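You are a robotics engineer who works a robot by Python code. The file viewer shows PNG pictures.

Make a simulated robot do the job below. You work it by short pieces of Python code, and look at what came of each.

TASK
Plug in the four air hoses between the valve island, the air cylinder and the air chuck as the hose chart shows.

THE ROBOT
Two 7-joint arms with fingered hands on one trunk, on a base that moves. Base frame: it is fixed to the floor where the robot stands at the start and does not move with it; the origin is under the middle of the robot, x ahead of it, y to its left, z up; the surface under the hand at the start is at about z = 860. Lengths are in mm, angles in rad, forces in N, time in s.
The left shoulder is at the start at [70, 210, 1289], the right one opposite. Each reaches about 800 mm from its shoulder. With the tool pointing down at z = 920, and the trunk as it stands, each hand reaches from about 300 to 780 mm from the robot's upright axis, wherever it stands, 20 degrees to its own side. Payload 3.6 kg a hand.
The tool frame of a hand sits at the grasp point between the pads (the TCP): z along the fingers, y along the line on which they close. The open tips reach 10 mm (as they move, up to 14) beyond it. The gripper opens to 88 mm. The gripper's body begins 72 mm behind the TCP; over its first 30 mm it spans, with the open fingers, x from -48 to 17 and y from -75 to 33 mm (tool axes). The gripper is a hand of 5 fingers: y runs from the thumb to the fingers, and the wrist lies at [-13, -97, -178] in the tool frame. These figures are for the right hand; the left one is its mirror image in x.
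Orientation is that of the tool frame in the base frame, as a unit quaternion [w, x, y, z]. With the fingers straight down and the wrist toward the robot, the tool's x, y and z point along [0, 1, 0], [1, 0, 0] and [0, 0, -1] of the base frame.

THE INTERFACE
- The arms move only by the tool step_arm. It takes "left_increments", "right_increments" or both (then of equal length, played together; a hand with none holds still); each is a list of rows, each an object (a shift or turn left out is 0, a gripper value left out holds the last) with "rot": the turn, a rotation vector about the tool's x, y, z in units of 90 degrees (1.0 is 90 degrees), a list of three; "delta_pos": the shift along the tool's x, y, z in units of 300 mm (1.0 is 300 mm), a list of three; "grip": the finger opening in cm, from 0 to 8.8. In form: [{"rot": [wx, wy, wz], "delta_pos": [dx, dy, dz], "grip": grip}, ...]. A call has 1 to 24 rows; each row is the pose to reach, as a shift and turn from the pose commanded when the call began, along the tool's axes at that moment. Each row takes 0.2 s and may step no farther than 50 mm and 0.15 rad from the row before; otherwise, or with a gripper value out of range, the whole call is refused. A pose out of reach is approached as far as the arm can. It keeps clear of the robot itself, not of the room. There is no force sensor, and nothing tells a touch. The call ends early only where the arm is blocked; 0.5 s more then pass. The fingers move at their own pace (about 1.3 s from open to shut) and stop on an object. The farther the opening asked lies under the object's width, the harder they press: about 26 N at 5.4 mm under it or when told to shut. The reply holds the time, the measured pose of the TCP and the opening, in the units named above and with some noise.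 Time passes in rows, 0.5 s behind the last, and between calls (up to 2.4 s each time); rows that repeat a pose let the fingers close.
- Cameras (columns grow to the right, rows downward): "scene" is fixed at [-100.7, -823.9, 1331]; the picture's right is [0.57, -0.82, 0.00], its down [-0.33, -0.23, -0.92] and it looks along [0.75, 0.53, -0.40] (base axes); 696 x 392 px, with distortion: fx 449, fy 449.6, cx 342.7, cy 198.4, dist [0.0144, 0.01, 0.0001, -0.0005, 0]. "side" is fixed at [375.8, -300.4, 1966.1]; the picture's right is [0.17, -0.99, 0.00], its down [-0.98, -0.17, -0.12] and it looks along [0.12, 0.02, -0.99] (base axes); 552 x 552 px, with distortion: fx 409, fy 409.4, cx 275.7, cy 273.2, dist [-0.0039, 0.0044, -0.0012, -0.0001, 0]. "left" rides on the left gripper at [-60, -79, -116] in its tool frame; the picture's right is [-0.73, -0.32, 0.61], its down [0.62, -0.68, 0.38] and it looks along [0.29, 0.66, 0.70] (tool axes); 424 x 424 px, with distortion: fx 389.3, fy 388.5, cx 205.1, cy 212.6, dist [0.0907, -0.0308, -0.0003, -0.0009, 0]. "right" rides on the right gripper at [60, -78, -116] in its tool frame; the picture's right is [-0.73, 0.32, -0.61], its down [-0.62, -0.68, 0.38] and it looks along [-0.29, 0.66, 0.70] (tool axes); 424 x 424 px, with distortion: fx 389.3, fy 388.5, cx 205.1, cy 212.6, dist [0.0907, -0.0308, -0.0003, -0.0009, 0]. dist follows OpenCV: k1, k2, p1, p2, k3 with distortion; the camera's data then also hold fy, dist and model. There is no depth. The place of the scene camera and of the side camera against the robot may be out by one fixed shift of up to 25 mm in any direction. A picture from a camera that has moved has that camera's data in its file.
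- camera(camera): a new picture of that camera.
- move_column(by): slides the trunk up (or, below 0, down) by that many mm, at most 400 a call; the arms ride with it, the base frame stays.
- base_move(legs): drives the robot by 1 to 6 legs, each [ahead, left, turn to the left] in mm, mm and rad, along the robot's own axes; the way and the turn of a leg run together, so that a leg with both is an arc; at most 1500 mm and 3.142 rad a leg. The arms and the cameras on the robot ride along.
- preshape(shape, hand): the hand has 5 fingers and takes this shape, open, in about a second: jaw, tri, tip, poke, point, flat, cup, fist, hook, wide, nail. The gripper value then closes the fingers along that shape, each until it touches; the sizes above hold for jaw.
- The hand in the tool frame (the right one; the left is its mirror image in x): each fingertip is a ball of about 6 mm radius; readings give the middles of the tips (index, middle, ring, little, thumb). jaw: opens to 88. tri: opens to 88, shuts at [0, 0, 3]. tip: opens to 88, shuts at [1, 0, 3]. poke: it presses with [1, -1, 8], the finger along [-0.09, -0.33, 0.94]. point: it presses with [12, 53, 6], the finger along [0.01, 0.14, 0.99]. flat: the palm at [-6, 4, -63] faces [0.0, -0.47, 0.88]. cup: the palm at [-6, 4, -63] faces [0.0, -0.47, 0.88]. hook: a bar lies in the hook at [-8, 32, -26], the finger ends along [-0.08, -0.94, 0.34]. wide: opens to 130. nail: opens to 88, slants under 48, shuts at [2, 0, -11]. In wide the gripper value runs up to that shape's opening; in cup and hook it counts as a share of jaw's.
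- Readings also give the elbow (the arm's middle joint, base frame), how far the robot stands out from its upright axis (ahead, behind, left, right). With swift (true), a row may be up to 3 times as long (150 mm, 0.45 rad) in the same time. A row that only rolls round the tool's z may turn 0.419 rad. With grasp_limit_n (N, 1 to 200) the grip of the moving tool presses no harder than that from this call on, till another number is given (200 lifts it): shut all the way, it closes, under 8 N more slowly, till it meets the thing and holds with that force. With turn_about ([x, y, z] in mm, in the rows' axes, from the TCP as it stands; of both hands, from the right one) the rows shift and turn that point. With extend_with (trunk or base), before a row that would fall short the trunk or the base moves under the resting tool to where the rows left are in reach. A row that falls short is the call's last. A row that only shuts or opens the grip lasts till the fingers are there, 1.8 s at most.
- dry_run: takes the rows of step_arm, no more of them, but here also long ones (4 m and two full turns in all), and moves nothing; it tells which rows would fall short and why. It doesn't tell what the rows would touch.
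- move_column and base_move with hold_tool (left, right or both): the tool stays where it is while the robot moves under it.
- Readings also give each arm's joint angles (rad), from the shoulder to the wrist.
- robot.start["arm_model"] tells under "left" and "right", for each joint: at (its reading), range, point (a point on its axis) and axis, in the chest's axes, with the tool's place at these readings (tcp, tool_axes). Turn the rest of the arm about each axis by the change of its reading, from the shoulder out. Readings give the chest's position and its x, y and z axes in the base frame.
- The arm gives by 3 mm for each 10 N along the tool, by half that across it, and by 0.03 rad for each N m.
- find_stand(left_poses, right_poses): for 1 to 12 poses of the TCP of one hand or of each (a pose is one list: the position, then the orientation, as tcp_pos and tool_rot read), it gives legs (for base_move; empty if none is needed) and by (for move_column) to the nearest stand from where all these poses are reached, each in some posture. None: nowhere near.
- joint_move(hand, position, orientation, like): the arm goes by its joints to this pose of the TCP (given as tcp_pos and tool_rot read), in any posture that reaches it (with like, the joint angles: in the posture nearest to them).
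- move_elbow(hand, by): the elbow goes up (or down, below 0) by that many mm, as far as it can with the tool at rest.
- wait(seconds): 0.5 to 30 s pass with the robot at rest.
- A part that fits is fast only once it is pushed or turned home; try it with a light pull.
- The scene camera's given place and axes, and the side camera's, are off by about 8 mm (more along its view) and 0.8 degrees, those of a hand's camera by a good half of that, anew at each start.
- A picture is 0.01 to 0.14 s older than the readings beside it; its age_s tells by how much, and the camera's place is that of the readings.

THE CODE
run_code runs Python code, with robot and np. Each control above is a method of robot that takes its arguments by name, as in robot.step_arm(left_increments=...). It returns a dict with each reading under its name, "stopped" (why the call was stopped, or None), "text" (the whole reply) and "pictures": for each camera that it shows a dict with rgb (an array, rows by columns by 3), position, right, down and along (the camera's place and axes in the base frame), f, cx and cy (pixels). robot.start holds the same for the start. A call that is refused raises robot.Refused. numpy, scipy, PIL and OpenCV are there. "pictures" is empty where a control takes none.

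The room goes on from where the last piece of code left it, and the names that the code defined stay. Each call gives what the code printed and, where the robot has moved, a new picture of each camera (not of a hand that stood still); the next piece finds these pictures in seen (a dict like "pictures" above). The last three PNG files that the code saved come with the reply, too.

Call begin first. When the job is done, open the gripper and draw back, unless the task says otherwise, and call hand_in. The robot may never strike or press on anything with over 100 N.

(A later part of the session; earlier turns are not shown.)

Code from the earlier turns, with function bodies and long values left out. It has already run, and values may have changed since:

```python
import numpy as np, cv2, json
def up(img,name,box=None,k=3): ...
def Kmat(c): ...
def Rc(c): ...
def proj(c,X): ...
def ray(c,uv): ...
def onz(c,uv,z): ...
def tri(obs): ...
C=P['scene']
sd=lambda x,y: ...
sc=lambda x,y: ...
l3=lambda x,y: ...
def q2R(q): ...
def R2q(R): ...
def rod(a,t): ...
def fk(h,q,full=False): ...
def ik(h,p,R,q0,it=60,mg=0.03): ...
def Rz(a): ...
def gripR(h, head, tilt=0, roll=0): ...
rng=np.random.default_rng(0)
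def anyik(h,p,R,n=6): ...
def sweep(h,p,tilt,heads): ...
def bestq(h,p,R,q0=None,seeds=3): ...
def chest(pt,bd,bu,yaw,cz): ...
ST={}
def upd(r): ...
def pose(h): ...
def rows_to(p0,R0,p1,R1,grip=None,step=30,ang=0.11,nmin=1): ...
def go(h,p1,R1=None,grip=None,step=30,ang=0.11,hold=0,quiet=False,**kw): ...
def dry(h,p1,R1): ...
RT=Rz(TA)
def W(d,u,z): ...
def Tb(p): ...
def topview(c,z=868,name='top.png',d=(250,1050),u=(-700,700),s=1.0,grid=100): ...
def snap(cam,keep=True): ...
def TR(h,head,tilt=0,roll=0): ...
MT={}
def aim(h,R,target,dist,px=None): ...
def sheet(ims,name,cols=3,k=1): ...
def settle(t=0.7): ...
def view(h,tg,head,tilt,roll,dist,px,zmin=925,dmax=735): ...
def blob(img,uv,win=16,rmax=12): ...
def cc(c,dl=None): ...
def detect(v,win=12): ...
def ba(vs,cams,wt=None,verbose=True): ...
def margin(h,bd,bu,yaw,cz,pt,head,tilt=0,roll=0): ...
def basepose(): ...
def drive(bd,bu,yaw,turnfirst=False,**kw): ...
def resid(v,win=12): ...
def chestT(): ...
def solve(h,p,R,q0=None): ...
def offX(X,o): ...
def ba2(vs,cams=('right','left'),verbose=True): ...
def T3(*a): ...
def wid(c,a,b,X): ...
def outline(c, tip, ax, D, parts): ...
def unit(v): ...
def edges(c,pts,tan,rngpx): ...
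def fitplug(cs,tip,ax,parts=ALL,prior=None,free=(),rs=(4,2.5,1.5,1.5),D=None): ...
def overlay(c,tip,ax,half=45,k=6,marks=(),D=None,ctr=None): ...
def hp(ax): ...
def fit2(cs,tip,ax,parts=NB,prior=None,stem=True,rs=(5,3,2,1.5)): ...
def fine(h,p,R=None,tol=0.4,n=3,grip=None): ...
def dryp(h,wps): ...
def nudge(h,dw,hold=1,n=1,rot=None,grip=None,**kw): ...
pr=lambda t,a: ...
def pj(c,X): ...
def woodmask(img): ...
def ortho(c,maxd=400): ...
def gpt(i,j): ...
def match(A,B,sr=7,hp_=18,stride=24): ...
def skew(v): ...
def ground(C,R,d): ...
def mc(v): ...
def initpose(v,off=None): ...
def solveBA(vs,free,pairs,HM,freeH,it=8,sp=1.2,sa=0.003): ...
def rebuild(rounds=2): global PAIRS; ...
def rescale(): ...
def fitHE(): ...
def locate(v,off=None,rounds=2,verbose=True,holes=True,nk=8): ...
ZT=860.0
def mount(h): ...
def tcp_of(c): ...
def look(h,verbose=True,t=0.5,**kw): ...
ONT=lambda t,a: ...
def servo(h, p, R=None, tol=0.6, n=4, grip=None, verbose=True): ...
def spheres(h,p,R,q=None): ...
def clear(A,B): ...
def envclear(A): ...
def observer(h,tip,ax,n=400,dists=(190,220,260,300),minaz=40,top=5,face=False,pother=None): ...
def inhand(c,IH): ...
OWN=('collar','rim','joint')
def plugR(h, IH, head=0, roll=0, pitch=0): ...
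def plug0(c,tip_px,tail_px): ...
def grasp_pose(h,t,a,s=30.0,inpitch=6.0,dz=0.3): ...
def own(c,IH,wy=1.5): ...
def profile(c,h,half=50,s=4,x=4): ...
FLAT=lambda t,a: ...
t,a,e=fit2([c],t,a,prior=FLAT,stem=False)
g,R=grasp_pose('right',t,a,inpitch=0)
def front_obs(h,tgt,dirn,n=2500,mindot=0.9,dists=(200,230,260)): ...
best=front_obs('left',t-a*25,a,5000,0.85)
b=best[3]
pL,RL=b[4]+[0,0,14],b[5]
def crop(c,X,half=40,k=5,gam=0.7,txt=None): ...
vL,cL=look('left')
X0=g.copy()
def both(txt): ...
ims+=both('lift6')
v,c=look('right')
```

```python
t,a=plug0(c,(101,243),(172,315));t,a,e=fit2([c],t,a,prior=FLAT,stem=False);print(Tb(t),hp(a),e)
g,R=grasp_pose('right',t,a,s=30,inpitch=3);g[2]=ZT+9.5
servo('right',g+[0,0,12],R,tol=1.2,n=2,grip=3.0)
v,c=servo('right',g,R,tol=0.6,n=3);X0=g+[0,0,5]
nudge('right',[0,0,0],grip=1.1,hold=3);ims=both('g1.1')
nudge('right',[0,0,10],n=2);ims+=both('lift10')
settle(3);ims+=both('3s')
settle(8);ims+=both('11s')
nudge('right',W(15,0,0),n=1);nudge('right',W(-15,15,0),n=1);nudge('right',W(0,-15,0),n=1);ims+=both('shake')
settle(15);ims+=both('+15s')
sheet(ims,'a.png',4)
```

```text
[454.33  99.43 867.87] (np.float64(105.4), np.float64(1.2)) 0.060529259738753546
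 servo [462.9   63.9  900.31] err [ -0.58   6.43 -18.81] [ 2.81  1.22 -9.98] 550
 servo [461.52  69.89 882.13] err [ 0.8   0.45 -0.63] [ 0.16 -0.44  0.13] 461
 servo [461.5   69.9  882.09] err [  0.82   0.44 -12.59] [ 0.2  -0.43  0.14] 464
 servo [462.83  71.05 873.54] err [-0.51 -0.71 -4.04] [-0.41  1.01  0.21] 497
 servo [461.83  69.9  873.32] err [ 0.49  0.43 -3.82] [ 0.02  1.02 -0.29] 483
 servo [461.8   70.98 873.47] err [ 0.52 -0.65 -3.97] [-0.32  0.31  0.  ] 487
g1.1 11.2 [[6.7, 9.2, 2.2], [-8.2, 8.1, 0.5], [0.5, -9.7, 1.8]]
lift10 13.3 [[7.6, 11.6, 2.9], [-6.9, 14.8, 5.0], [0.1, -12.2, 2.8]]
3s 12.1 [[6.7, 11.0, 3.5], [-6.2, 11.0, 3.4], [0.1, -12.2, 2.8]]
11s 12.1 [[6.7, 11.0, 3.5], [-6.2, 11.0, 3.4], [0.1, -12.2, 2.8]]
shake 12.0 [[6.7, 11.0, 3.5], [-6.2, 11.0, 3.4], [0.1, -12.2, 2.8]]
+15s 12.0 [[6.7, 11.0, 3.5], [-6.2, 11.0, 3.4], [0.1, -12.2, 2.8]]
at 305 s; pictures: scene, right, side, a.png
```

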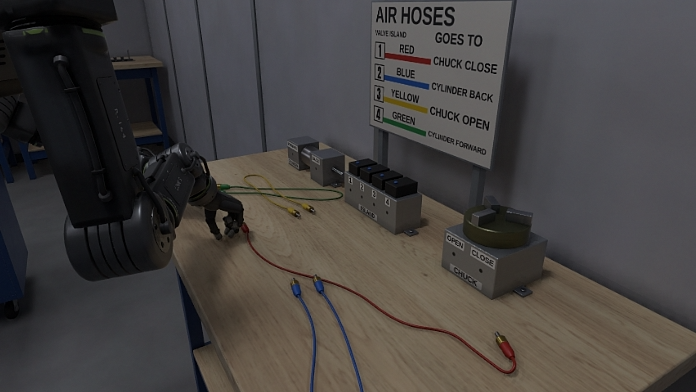

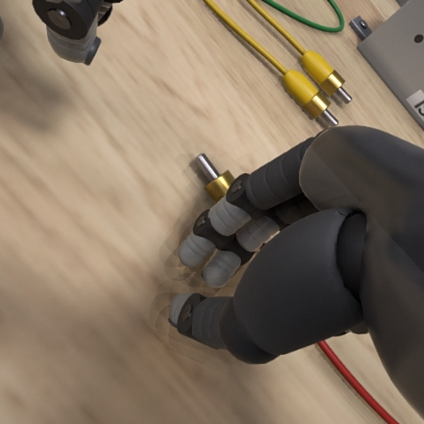

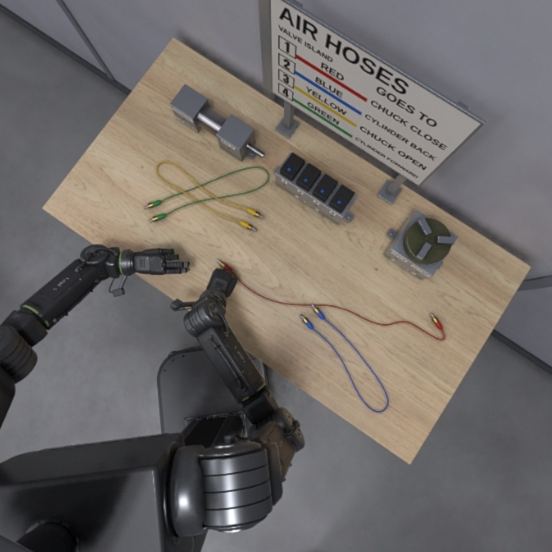

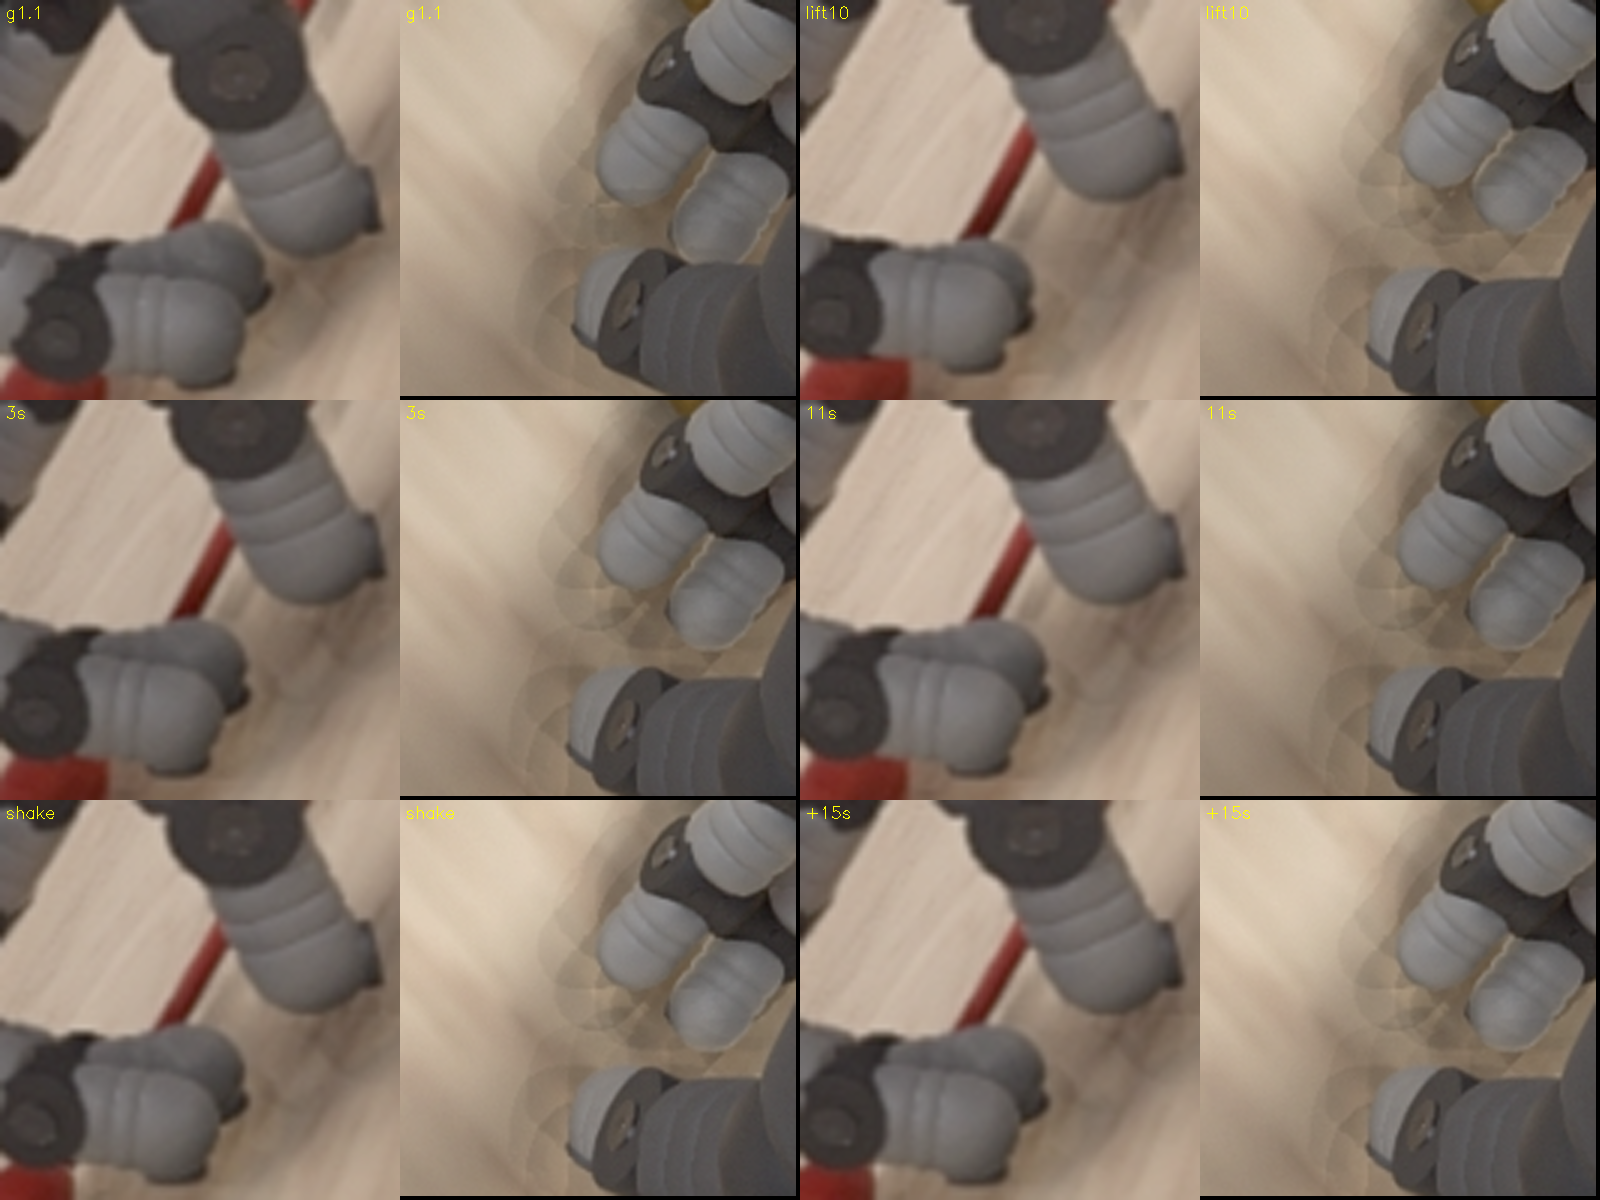

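```python
nudge('right',[0,0,25],n=2);nudge('right',W(20,-15,0),n=2,grip=3.0,hold=2)
v,c=look('right');a0=v['rgb'];settle(3);v,c=look('right')
sheet([a0,v['rgb']],'a.png',2,2)
```

```text
loc n 579 e 0.42 holes ['1', '2'] 0.13 dC [-0.95  0.53 -1.31] dR [-0.06 -0.04 -0.12]
loc n 578 e 0.45 holes ['1', '2'] 0.12 dC [-0.93  0.5  -1.31] dR [-0.05 -0.04 -0.11]
at 311 s; pictures: scene, right, side, a.png
```

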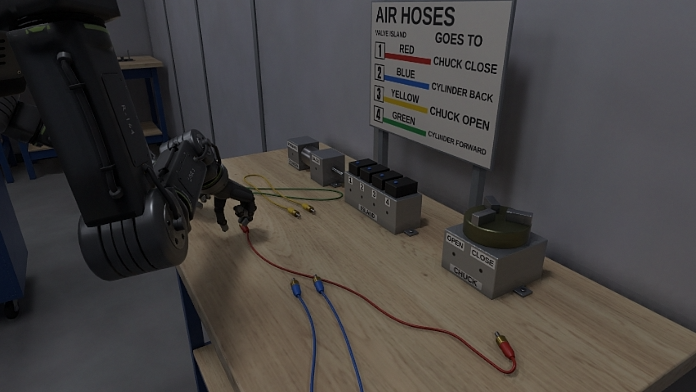

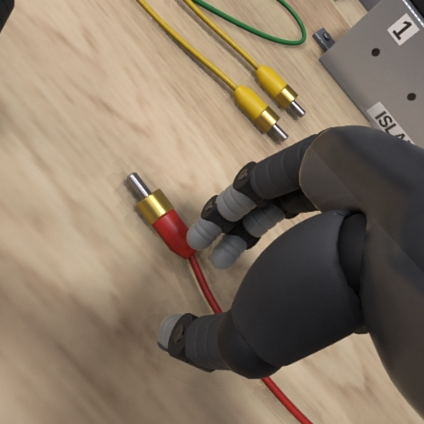

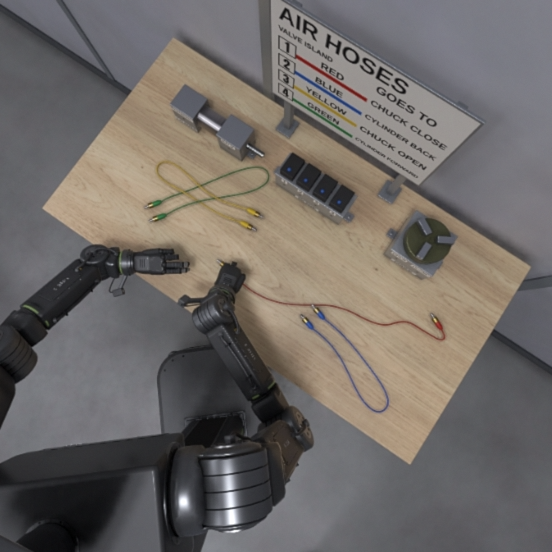

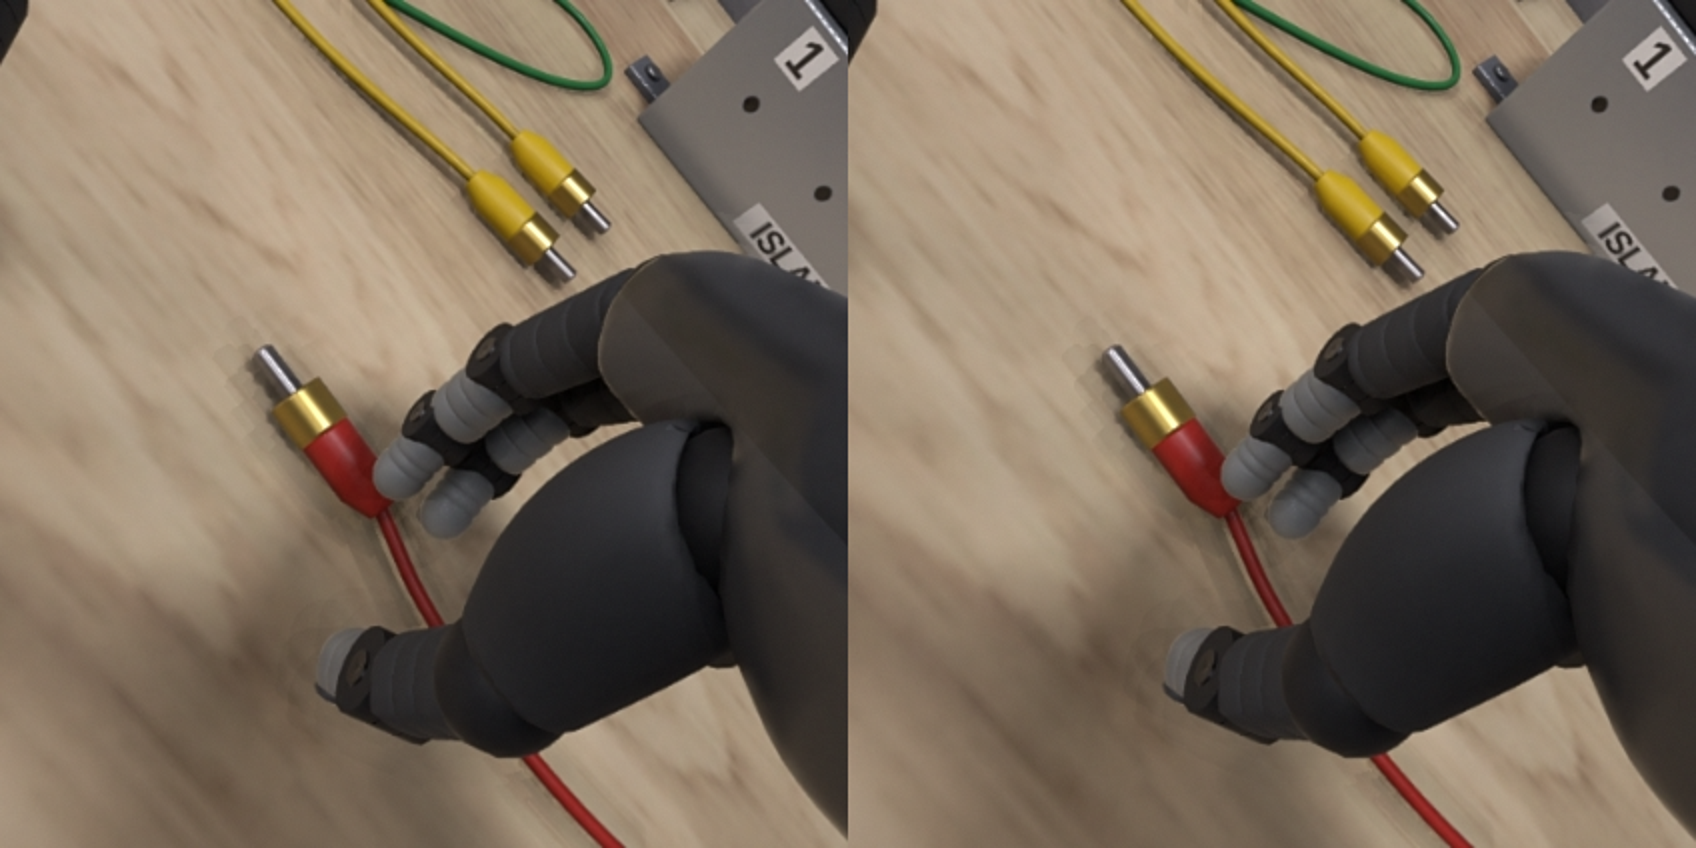

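```python
def straddle(h,t,a,s=30,inpitch=3,dz=0.6,op=3.0,prior=FLAT,hover=14,zmin=9.3):
    for k in range(3):
        g,R=grasp_pose(h,t,a,s,inpitch,dz);g[2]=max(g[2],ZT+zmin)
        if np.linalg.norm(pose(h)[0]-g)>45: go(h,g+[0,0,hover+12],R,grip=op,quiet=True)
        v,c=servo(h,g+[0,0,hover],R,tol=1.3,n=3,grip=op,verbose=False)
        t2,a2,e=fit2([c],t,a,prior=prior,stem=False,rs=(7,4,2,1.5));mv=np.linalg.norm((t2-a2*s)-(t-a*s));print('hover: plug',Tb(t2),hp(a2),'e %.2f moved %.1f'%(e,mv));t,a=t2,a2
        if mv<1.5 and e<0.2:break
    else:
        print('NOT STEADY');return None
    g,R=grasp_pose(h,t,a,s,inpitch,dz);g[2]=max(g[2],ZT+zmin)
    v,c=servo(h,g+[0,0,1.0],R,tol=0.6,n=1,verbose=False);pc,_=tcp_of(c)
    if pc[2]-g[2]>3.2:
        print('BLOCKED',Tb(pc-g));nudge(h,[0,0,15],n=2);return None
    v,c=servo(h,g,R,tol=0.6,n=2,verbose=False);pc,Rg=tcp_of(c)
    t2,a2,e=fit2([c],t,a,prior=prior,stem=False,rs=(4,2,1.5))
    IH=dict(t=Rg.T@(t2-pc),a=Rg.T@a2);print('down: tcp',Tb(pc),'err',Tb(g-pc),'plug in hand',IH['t'],IH['a'],'e %.2f'%e)
    return IH,v,c
t,a=plug0(c,(130,175),(189,256));t,a,e=fit2([c],t,a,prior=FLAT,stem=False);print(Tb(t),hp(a),e)
out=straddle('right',t,a)
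if out:
    IH,v,c=out;X0=tcp_of(c)[0]+[0,0,5]
    nudge('right',[0,0,0],grip=1.1,hold=3);ims=both('g1.1')
    nudge('right',[0,0,10],n=2);ims+=both('lift10')
    settle(3);ims+=both('3s')
    settle(6);ims+=both('9s')
    sheet(ims,'a.png',4)
```

```text
[514.74 110.52 867.79] (np.float64(85.4), np.float64(1.1)) 0.07768249179920356
hover: plug [514.06 110.44 867.9 ] (np.float64(86.4), np.float64(1.3)) e 0.08 moved 0.2
down: tcp [512.31  80.51 870.22] err [-0.13 -0.17 -0.88] plug in hand [29.66  0.21  4.47] [1.   0.01 0.05] e 0.06
g1.1 12.5 [[6.3, 11.1, 3.0], [-7.0, 12.2, 1.6], [-0.1, -10.6, 1.9]]
lift10 11.8 [[6.3, 11.1, 3.0], [-8.3, 13.3, 3.0], [-0.1, -10.6, 1.9]]
3s 12.4 [[6.3, 11.1, 3.0], [-6.8, 12.0, 2.4], [-0.5, -12.7, 3.3]]
9s 11.8 [[6.3, 11.1, 3.0], [-6.4, 12.9, 2.7], [-0.5, -12.7, 3.3]]
at 332 s; pictures: scene, right, side, a.png
```

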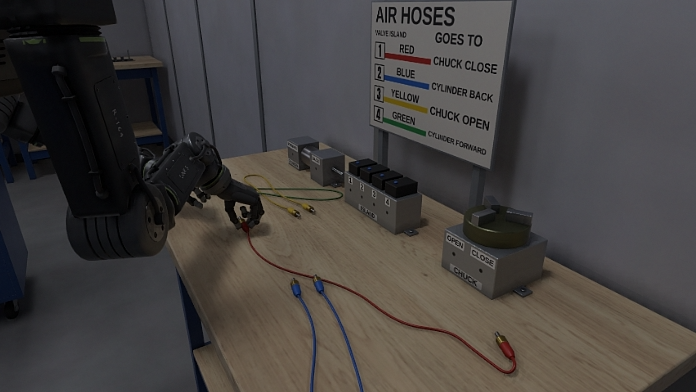

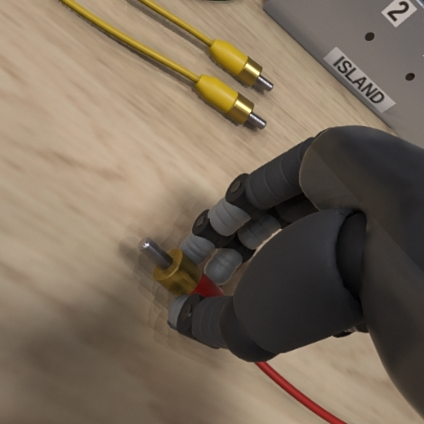

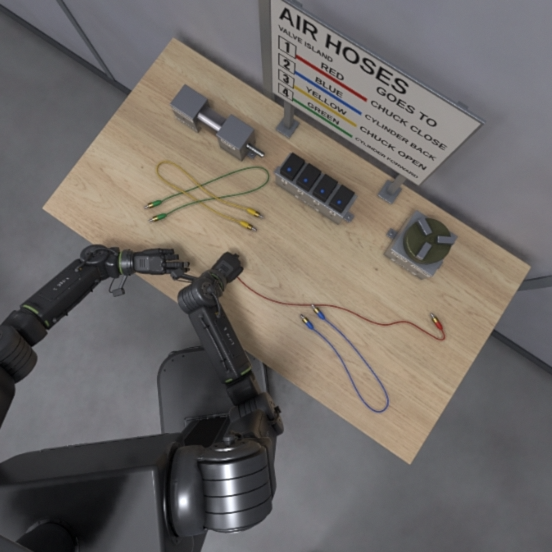

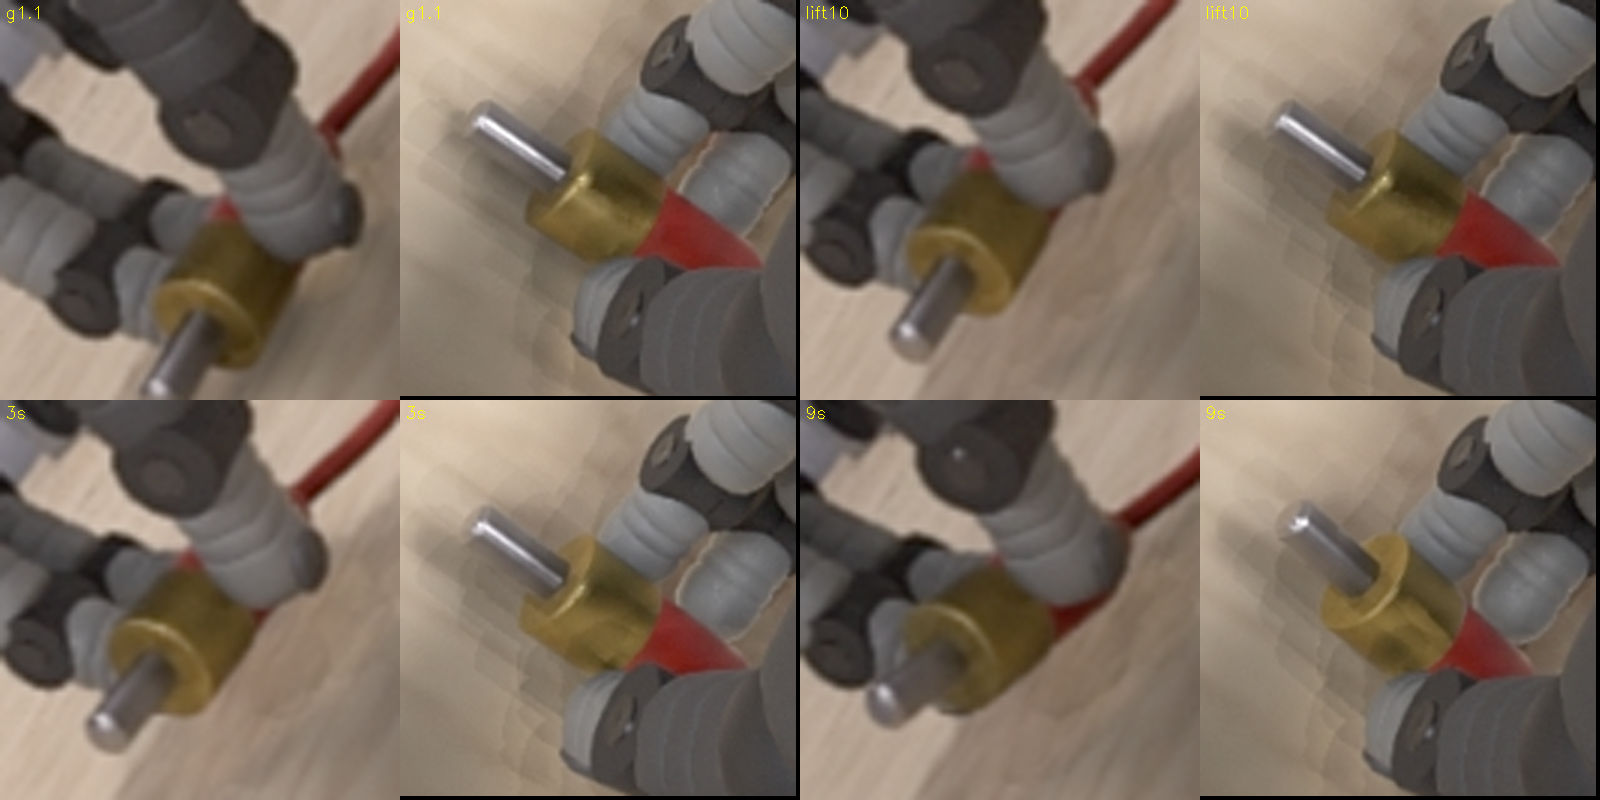

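```python
def putdown(h,dz,op=3.0):
    nudge(h,[0,0,-dz],n=2);nudge(h,[0,0,0],grip=op,hold=2);nudge(h,[0,0,22],n=2);settle(2.0)
def colmask(img,col):
    hsv=cv2.cvtColor(img,cv2.COLOR_RGB2HSV).astype(int);H_,S_,V_=hsv[...,0],hsv[...,1],hsv[...,2]
    if col=='red':m=((H_<6)|(H_>172))&(S_>130)&(V_>40)
    if col=='blue':m=(H_>100)&(H_<120)&(S_>120)&(V_>40)
    if col=='green':m=(H_>50)&(H_<85)&(S_>100)&(V_>25)
    if col=='yellow':m=(H_>17)&(H_<32)&(S_>150)&(V_>60)
    return m
def findplug(c,col,near,rad=45,head=None,dh=40):
    # coarse search for a flat-lying plug: match coloured body, brass collar and steel stem in the picture
    img=c['rgb'];cm=colmask(img,col).astype('f4');hsv=cv2.cvtColor(img,cv2.COLOR_RGB2HSV).astype(int)
    br=((hsv[...,0]>14)&(hsv[...,0]<32)&(hsv[...,1]>135)).astype('f4');gr=(hsv[...,1]<55).astype('f4');wd=woodmask(img).astype('f4')
    n=Tb(near);dd,uu=np.meshgrid(np.arange(-rad,rad+1,1.5)+n[0],np.arange(-rad,rad+1,1.5)+n[1]);B_=np.stack([dd,uu,np.full(dd.shape,ZT+7.4)],-1)@RT.T
    best=(-9,)
    smp=[(s,w,cm,1) for s in(29,33,37,40) for w in(-5,0,5)]+[(s,0,cm,1) for s in(44,47,52)]+[(s,w,br,1) for s in(17,21,24) for w in(-5,0,5)]+[(s,0,gr,1.5) for s in(3,6,9)]+[(s,w,cm,-1) for s in(20,30,37,47,53) for w in(-10,10)]+[(s,w,br,-1) for s in(6,10,20) for w in(-10,10)]
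    for hd in(np.arange(0,360,6) if head is None else np.arange(head-dh,head+dh+1,4)):
        a=W(np.cos(np.radians(hd)),np.sin(np.radians(hd)),0);l=np.cross([0,0,1],a);sc_=0
        vv=unit(c['position']-near);l=unit(np.cross(vv,a))
        for s,w,m,wt in smp:
            uv,_=pj(c,B_+a*(30-s)+l*w);uv=uv.astype('f4');sc_=sc_+wt*cv2.remap(m,uv[...,0],uv[...,1],cv2.INTER_LINEAR)
        i=np.unravel_index(sc_.argmax(),sc_.shape)
        if sc_[i]>best[0]:best=(sc_[i],B_[i]+a*30,a)
    t,a,e=fit2([c],best[1],best[2],prior=FLAT,stem=False);print('found',round(float(best[0]),1),Tb(t),hp(a),'e %.2f'%e);return t,a
def trial(s,inpitch,lim,grip=0.0,dz=0.6,waits=(3,6,10),lift=10,zmin=9.3):
    global X0
    v,c=look('right',False);pc,Rg=tcp_of(c)
    t,a=findplug(c,'red',np.r_[pc[:2],ZT+7],40,hp(Rg[:,0])[0])
    out=straddle('right',t,a,s=s,inpitch=inpitch,dz=dz,zmin=zmin)
    if not out:return None
    IH,v,c=out;X0=tcp_of(c)[0]+[0,0,5]+a*10
    nudge('right',[0,0,0],grip=grip,hold=4,grasp_limit_n=lim);ims=both('closed')
    nudge('right',[0,0,lift],n=2);ims+=both('lift')
    for w in waits:settle(w);ims+=both('+%ds'%w)
    return ims
putdown('right',9)
ims=trial(35,2,4,waits=(4,10))
if ims:sheet(ims,'a.png',4)
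```

```text
found 24.2 [510.34 109.07 867.93] (np.float64(89.9), np.float64(1.2)) e 0.05
hover: plug [510.17 108.99 867.95] (np.float64(90.3), np.float64(1.3)) e 0.09 moved 0.1
down: tcp [511.09  74.17 870.17] err [-0.76 -0.29 -0.87] plug in hand [34.68 -0.75  4.2 ] [1.   0.   0.03] e 0.08
closed 10.7 [[6.7, 9.7, 3.9], [-8.4, 11.2, 2.9], [0.7, -13.0, 1.4]]
lift 10.5 [[7.5, 10.6, 4.3], [-8.4, 11.2, 2.9], [0.7, -13.0, 1.4]]
+4s 9.7 [[7.4, 9.1, 4.4], [-7.2, 11.6, 3.0], [0.0, -13.7, 2.6]]
+10s 10.9 [[7.4, 9.1, 4.4], [-7.2, 11.6, 3.0], [-0.3, -12.5, 2.0]]
at 362 s; pictures: scene, right, side, a.png
```

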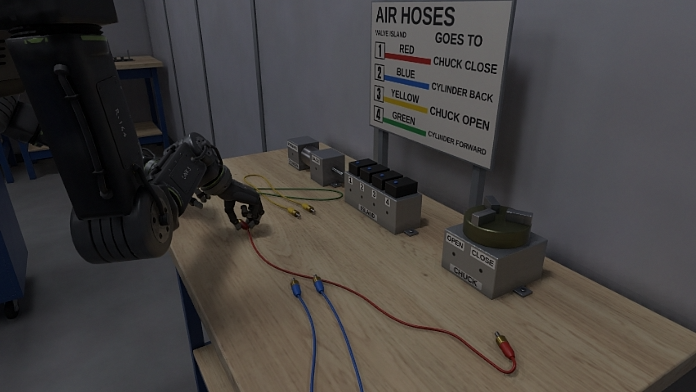

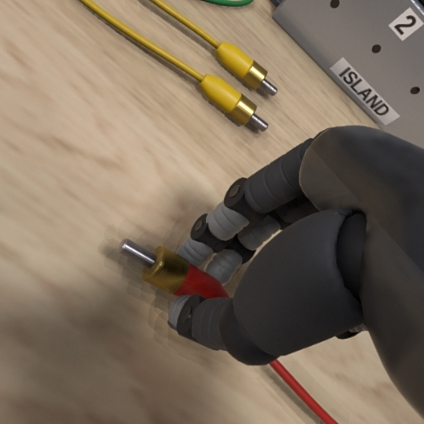

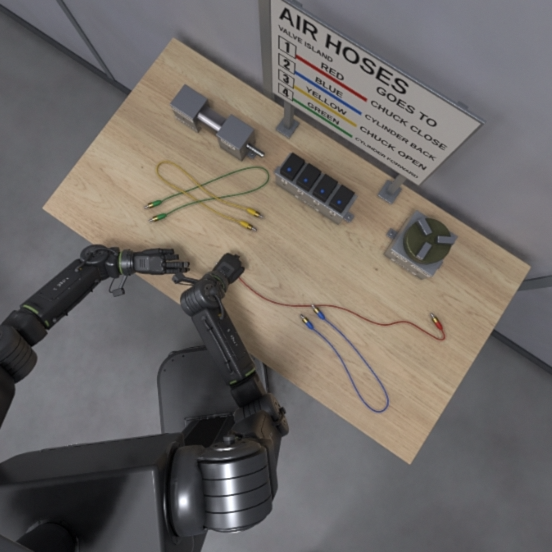

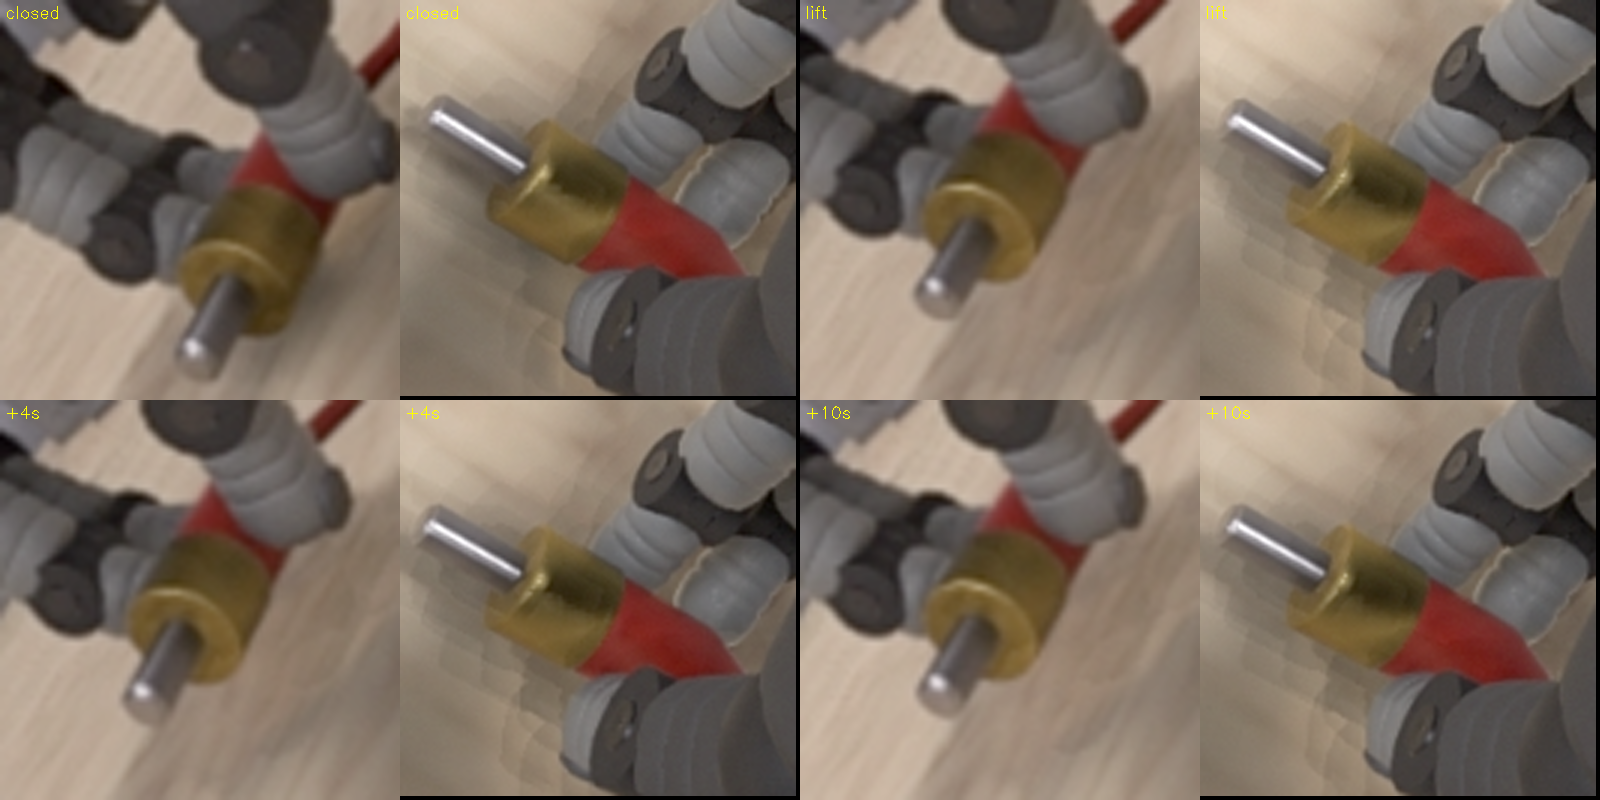

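```python
def owncrop(h,txt):
    r=cc(snap(h,False));pc,Rg=tcp_of(r);sg=1 if h=='right' else -1
    print(txt,ST[h+'_opening'],[ST[h+'_fingertips'][i] for i in(0,1,4)]);return crop(r,pc+Rg@[12*sg,0,2],66,3,txt=txt)
pS,RS=pose('right')
ims=[owncrop('right','start')]
go('right',W(540,70,902),TR('right',90,3),step=15);ims.append(owncrop('right','lifted'))
settle(8);ims.append(owncrop('right','8s'))
go('right',W(590,40,902),TR('right',50,3),step=15);ims.append(owncrop('right','turned'))
settle(8);ims.append(owncrop('right','8s'))
go('right',W(570,90,902),TR('right',70,3),step=15);ims.append(owncrop('right','back'))
settle(15);ims.append(owncrop('right','15s'))
sheet(ims,'a.png',4)
```

```text
start 10.9 [[7.4, 9.1, 4.4], [-7.2, 11.6, 3.0], [-0.3, -12.5, 2.0]]
right at [ 521.5 -159.5  899.7] err [ 1.09  0.74 -2.3 ] [0.02 0.15 0.17] open 10.8 q [-0.01  0.15 -0.3   1.77 -0.4  -1.35  1.09]
lifted 10.8 [[7.4, 9.1, 4.4], [-6.8, 11.4, 2.9], [-0.3, -12.5, 2.0]]
8s 10.3 [[7.4, 9.1, 4.4], [-6.8, 11.4, 2.9], [0.0, -13.1, 3.1]]
right at [ 543.  -196.1  902.3] err [-10.46  12.17   0.3 ] [-0.08 -0.27 11.11] open 9.9 q [ 0.09 -0.17  0.02  1.62 -0.76 -1.42  1.24]
turned 9.9 [[7.0, 9.4, 3.8], [-6.8, 11.4, 2.9], [-1.1, -12.6, 2.5]]
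8s 9.6 [[6.8, 10.1, 3.6], [-6.8, 11.4, 2.9], [0.2, -12.6, 2.6]]
right at [ 555.5 -154.3  903.5] err [-0.5   0.18  1.5 ] [-0.1   0.23 -0.43] open 9.6 q [ 0.14 -0.13 -0.09  1.55 -0.7  -1.41  1.21]
back 9.6 [[6.8, 10.1, 3.6], [-6.8, 11.4, 2.9], [0.2, -12.6, 2.6]]
15s 9.7 [[7.0, 9.4, 3.5], [-8.0, 12.2, 3.4], [0.2, -12.6, 2.6]]
at 397 s; pictures: scene, right, side, a.png
```

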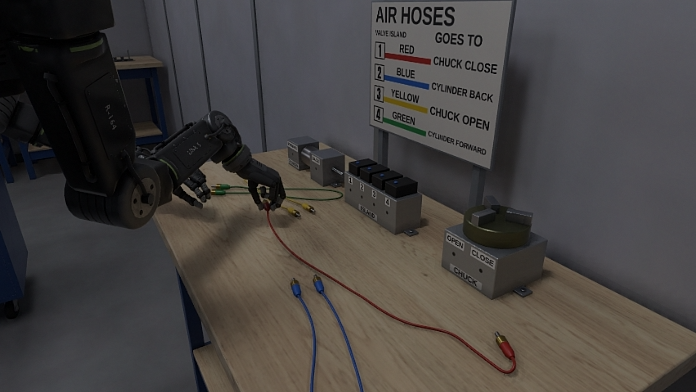

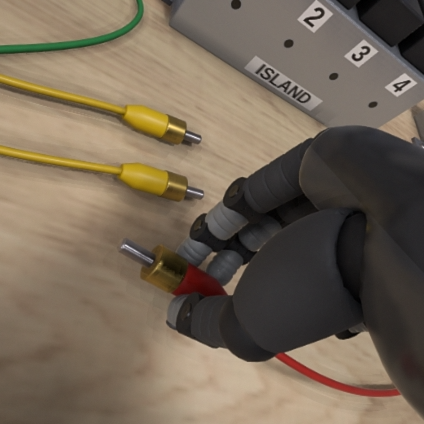

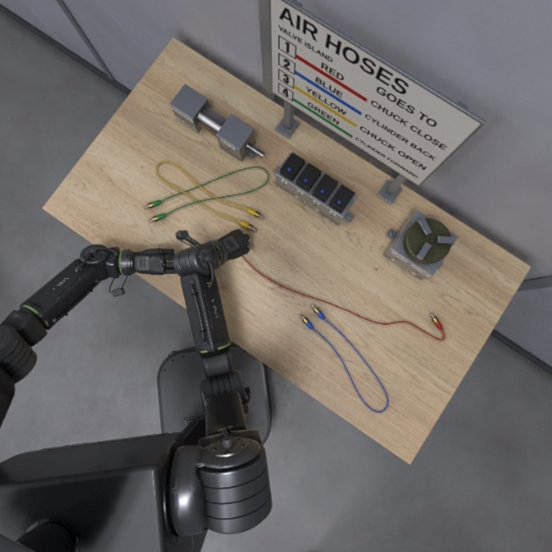

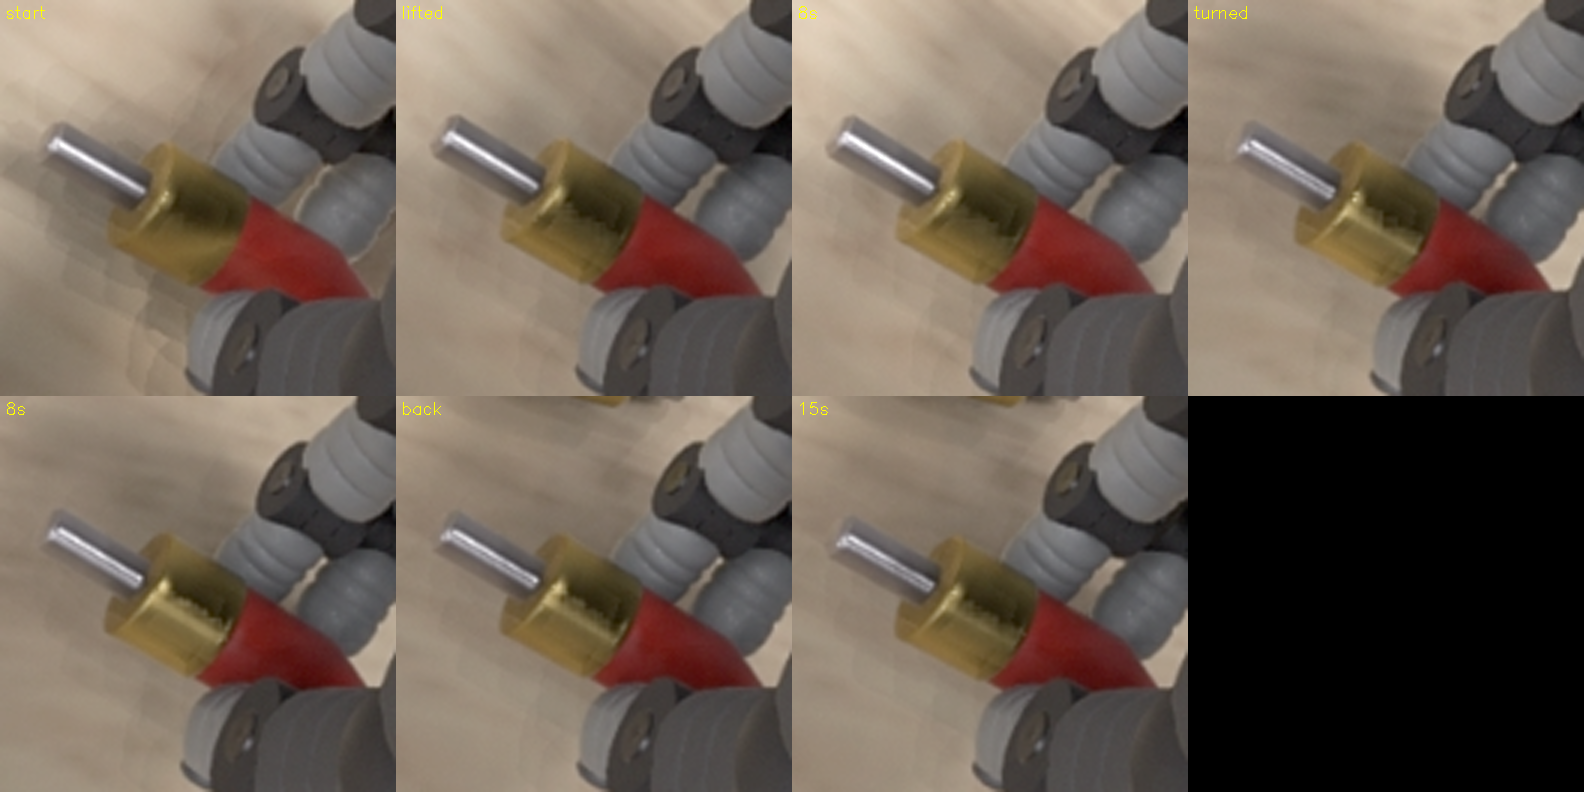

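```python
print('cabinet',[Tb(onz(C,p,0)) for p in[(12,318),(27,300)]],'bench',[Tb(onz(C,p,0)) for p in[(33,180),(170,157)]])
for st in [(60,250,42,1370),(60,300,42,1370),(70,300,35,1350),(70,350,35,1350),(70,300,42,1340)]:
    print(st,margin('right',*st,(760,72,904),-4,3),margin('right',*st,(660,72,904),-4,3),margin('right',*st,(570,90,904),70,3))
up(np.clip(seen['scene']['rgb']*2.0,0,255).astype(np.uint8),'a.png',(0,0,348,392),3)
```

```text
cabinet [array([-198.31, 1439.13,    0.  ]), array([-147.07, 1566.25,    0.  ])] bench [array([-179.59, 3464.87,    0.  ]), array([ 898.26, 3534.4 ,    0.  ])]
(60, 250, 42, 1370) (np.float64(0.48), array([ 1.1 ,  0.22,  1.96,  0.79, -2.17, -0.93,  1.68])) (np.float64(0.34), array([ 1.23, -0.06,  2.14,  1.42, -2.04, -0.61,  1.4 ])) (np.float64(0.31), array([-0.53,  0.15,  0.5 ,  2.02, -0.05, -1.1 ,  0.82]))
(60, 300, 42, 1370) (np.float64(0.52), array([ 1.06,  0.29,  1.94,  0.79, -2.08, -0.9 ,  1.58])) (np.float64(0.41), array([ 1.14,  0.01,  2.07,  1.43, -1.83, -0.64,  1.2 ])) (np.float64(0.4), array([-0.64,  0.23,  0.58,  1.99,  0.08, -1.01,  0.83]))
(70, 300, 35, 1350) (np.float64(0.52), array([ 1.15,  0.14,  1.93,  0.86, -2.18, -0.9 ,  1.59])) (np.float64(0.31), array([ 1.31, -0.09,  2.17,  1.47, -2.11, -0.54,  1.33])) (np.float64(0.31), array([-0.68,  0.55,  0.32,  2.06,  0.07, -1.1 ,  1.15]))
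(70, 350, 35, 1350) (np.float64(0.55), array([ 1.12,  0.23,  1.92,  0.84, -2.11, -0.87,  1.5 ])) (np.float64(0.39), array([ 1.24, -0.01,  2.09,  1.46, -1.89, -0.56,  1.11])) (np.float64(0.4), array([-0.67,  0.37,  0.55,  2.01,  0.19, -1.02,  0.81]))
(70, 300, 42, 1340) (np.float64(0.57), array([ 1.15,  0.21,  1.95,  1.02, -2.06, -0.85,  1.44])) (np.float64(0.39), array([ 1.25, -0.01,  2.1 ,  1.57, -1.84, -0.59,  1.1 ])) (np.float64(0.32), array([-0.7 ,  0.25,  0.6 ,  2.11,  0.12, -1.09,  0.85]))
at 397 s; pictures: a.png
```

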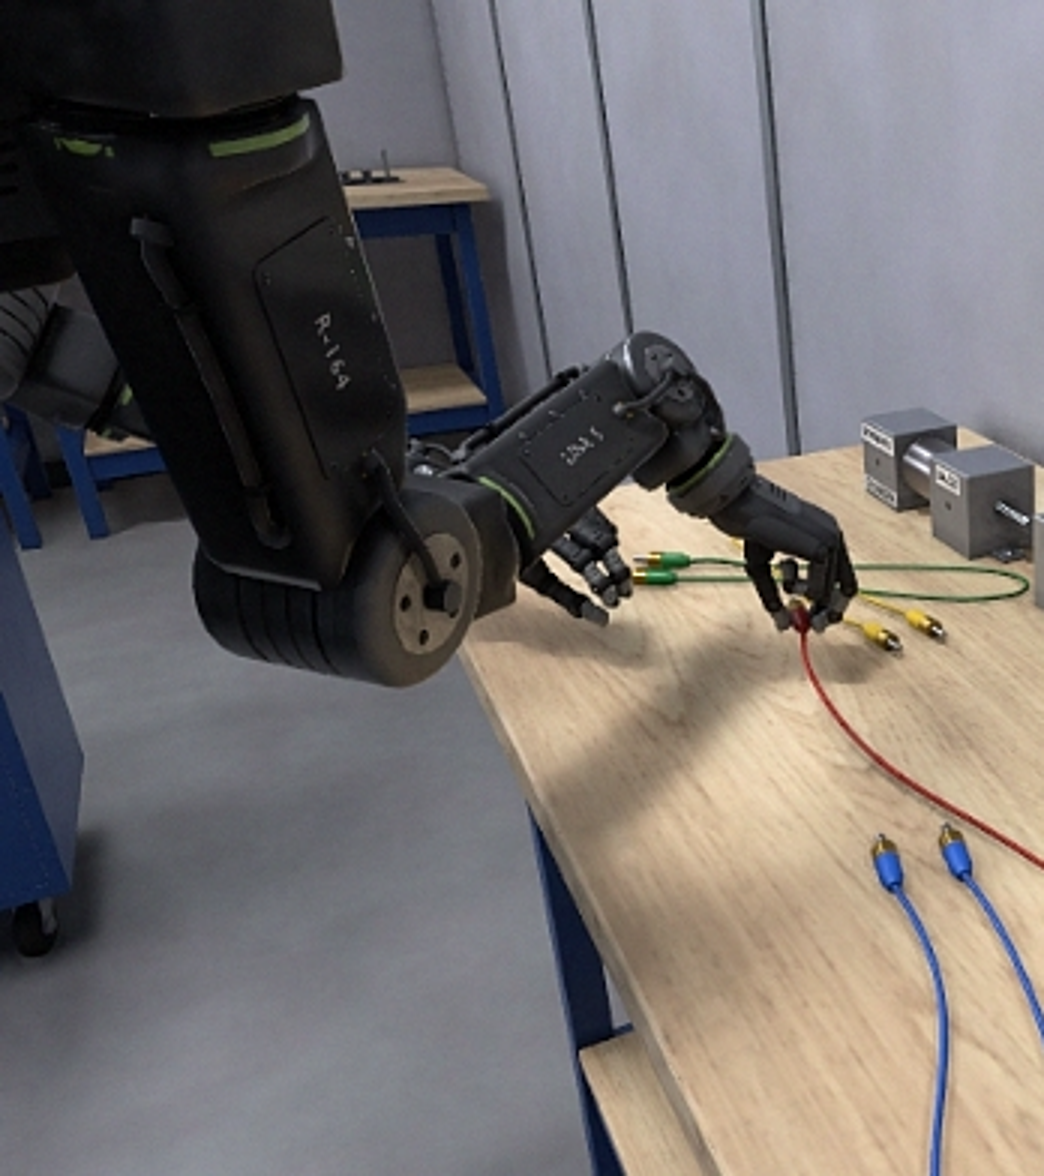

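```python
v,c=look('right',t=0)
IH=own(c,dict(t=np.array([35,-3,3.]),a=unit([1,-0.08,0.03])),wy=0.7)
t1,a1_=inhand(c,IH)
res=observer('left',t1,a1_,2500,minaz=30)
```

```text
loc n 571 e 0.55 holes ['2', '3', '4'] 0.14 dC [ 1.93 -0.55 -0.66] dR [-0.04 -0.06 -0.05]
own [34.02 -5.4   3.83] [0.988, -0.153, -0.004] e 0.06
0.65 [-131.35  -25.95   47.55] 260 az 58 ax -0.04 cl 28 [473.38 171.44 911.66] [ 0.39  0.25 -1.05  1.11 -0.22  0.48  0.35]
0.63 [-124.98  -30.67   34.8 ] 260 az 55 ax 0.03 cl 32 [475.13 214.83 910.37] [ 0.38  0.3  -1.02  1.28 -0.38  0.12  0.41]
0.61 [-113.44  -19.67   46.44] 260 az 53 ax -0.12 cl 27 [466.02 184.86 922.35] [ 0.2   0.23 -0.85  1.32 -0.25  0.22  0.31]
0.59 [-106.59   15.8    47.42] 260 az 51 ax 0.20 cl 36 [491.42 205.72 909.73] [ 0.66  0.16 -1.27  0.68 -0.12  0.78  0.94]
0.59 [-129.32  -22.02   38.71] 260 az 51 ax 0.21 cl 27 [495.26 229.36 920.69] [ 0.61  0.31 -1.22  1.07 -0.29  0.38  0.63]
at 397 s; pictures: none, as the robot has not moved
```

```python
r_=res[2];pL,RL=r_[6]+[0,0,6],r_[7]
print(dryp('left',[(pL,RL)]))
go('left',pL,RL)
vL,cL=look('left');v,c=look('right',t=0)
def stereo(c,cO,IH,parts=OWN):
    t,a,e=fit2([c,cO],*inhand(c,IH),[OWN,parts]);pc,Rg=tcp_of(c);o=dict(t=Rg.T@(t-pc),a=Rg.T@a);print('stereo',o['t'],o['a'].round(3).tolist(),'e %.2f'%e,Tb(t),hp(a))
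    sheet([overlay(c,t,a,50,6),overlay(cO,t,a,50,6)],'a.png',2);return o
IH2=stereo(c,cL,IH);IHo=own(c,IH2,wy=0.01)
```

```text
every row is in reach
left at [498.5 -25.  928.7] err [-2.22  0.04  0.35] [-0.37 -0.03  0.04] open 18.6 q [ 0.2   0.25 -0.85  1.36 -0.24  0.21  0.32]
loc n 67 e 0.58 holes ['3', '4', 'B', 'F'] 0.06 dC [ 0.58  0.97 -0.82] dR [-0.19 -0.05 -0.03]
loc n 570 e 0.55 holes ['2', '3', '4'] 0.15 dC [ 1.8  -0.61 -0.62] dR [-0.04 -0.07 -0.04]
stereo [34.52 -6.05  2.89] [0.989, -0.144, 0.016] e 0.13 [577.55 125.07 901.58] (np.float64(77.8), np.float64(1.9))
own [34.25 -5.69  3.39] [0.989, -0.147, 0.005] e 0.06
at 400 s; pictures: scene, left, side, a.png
```

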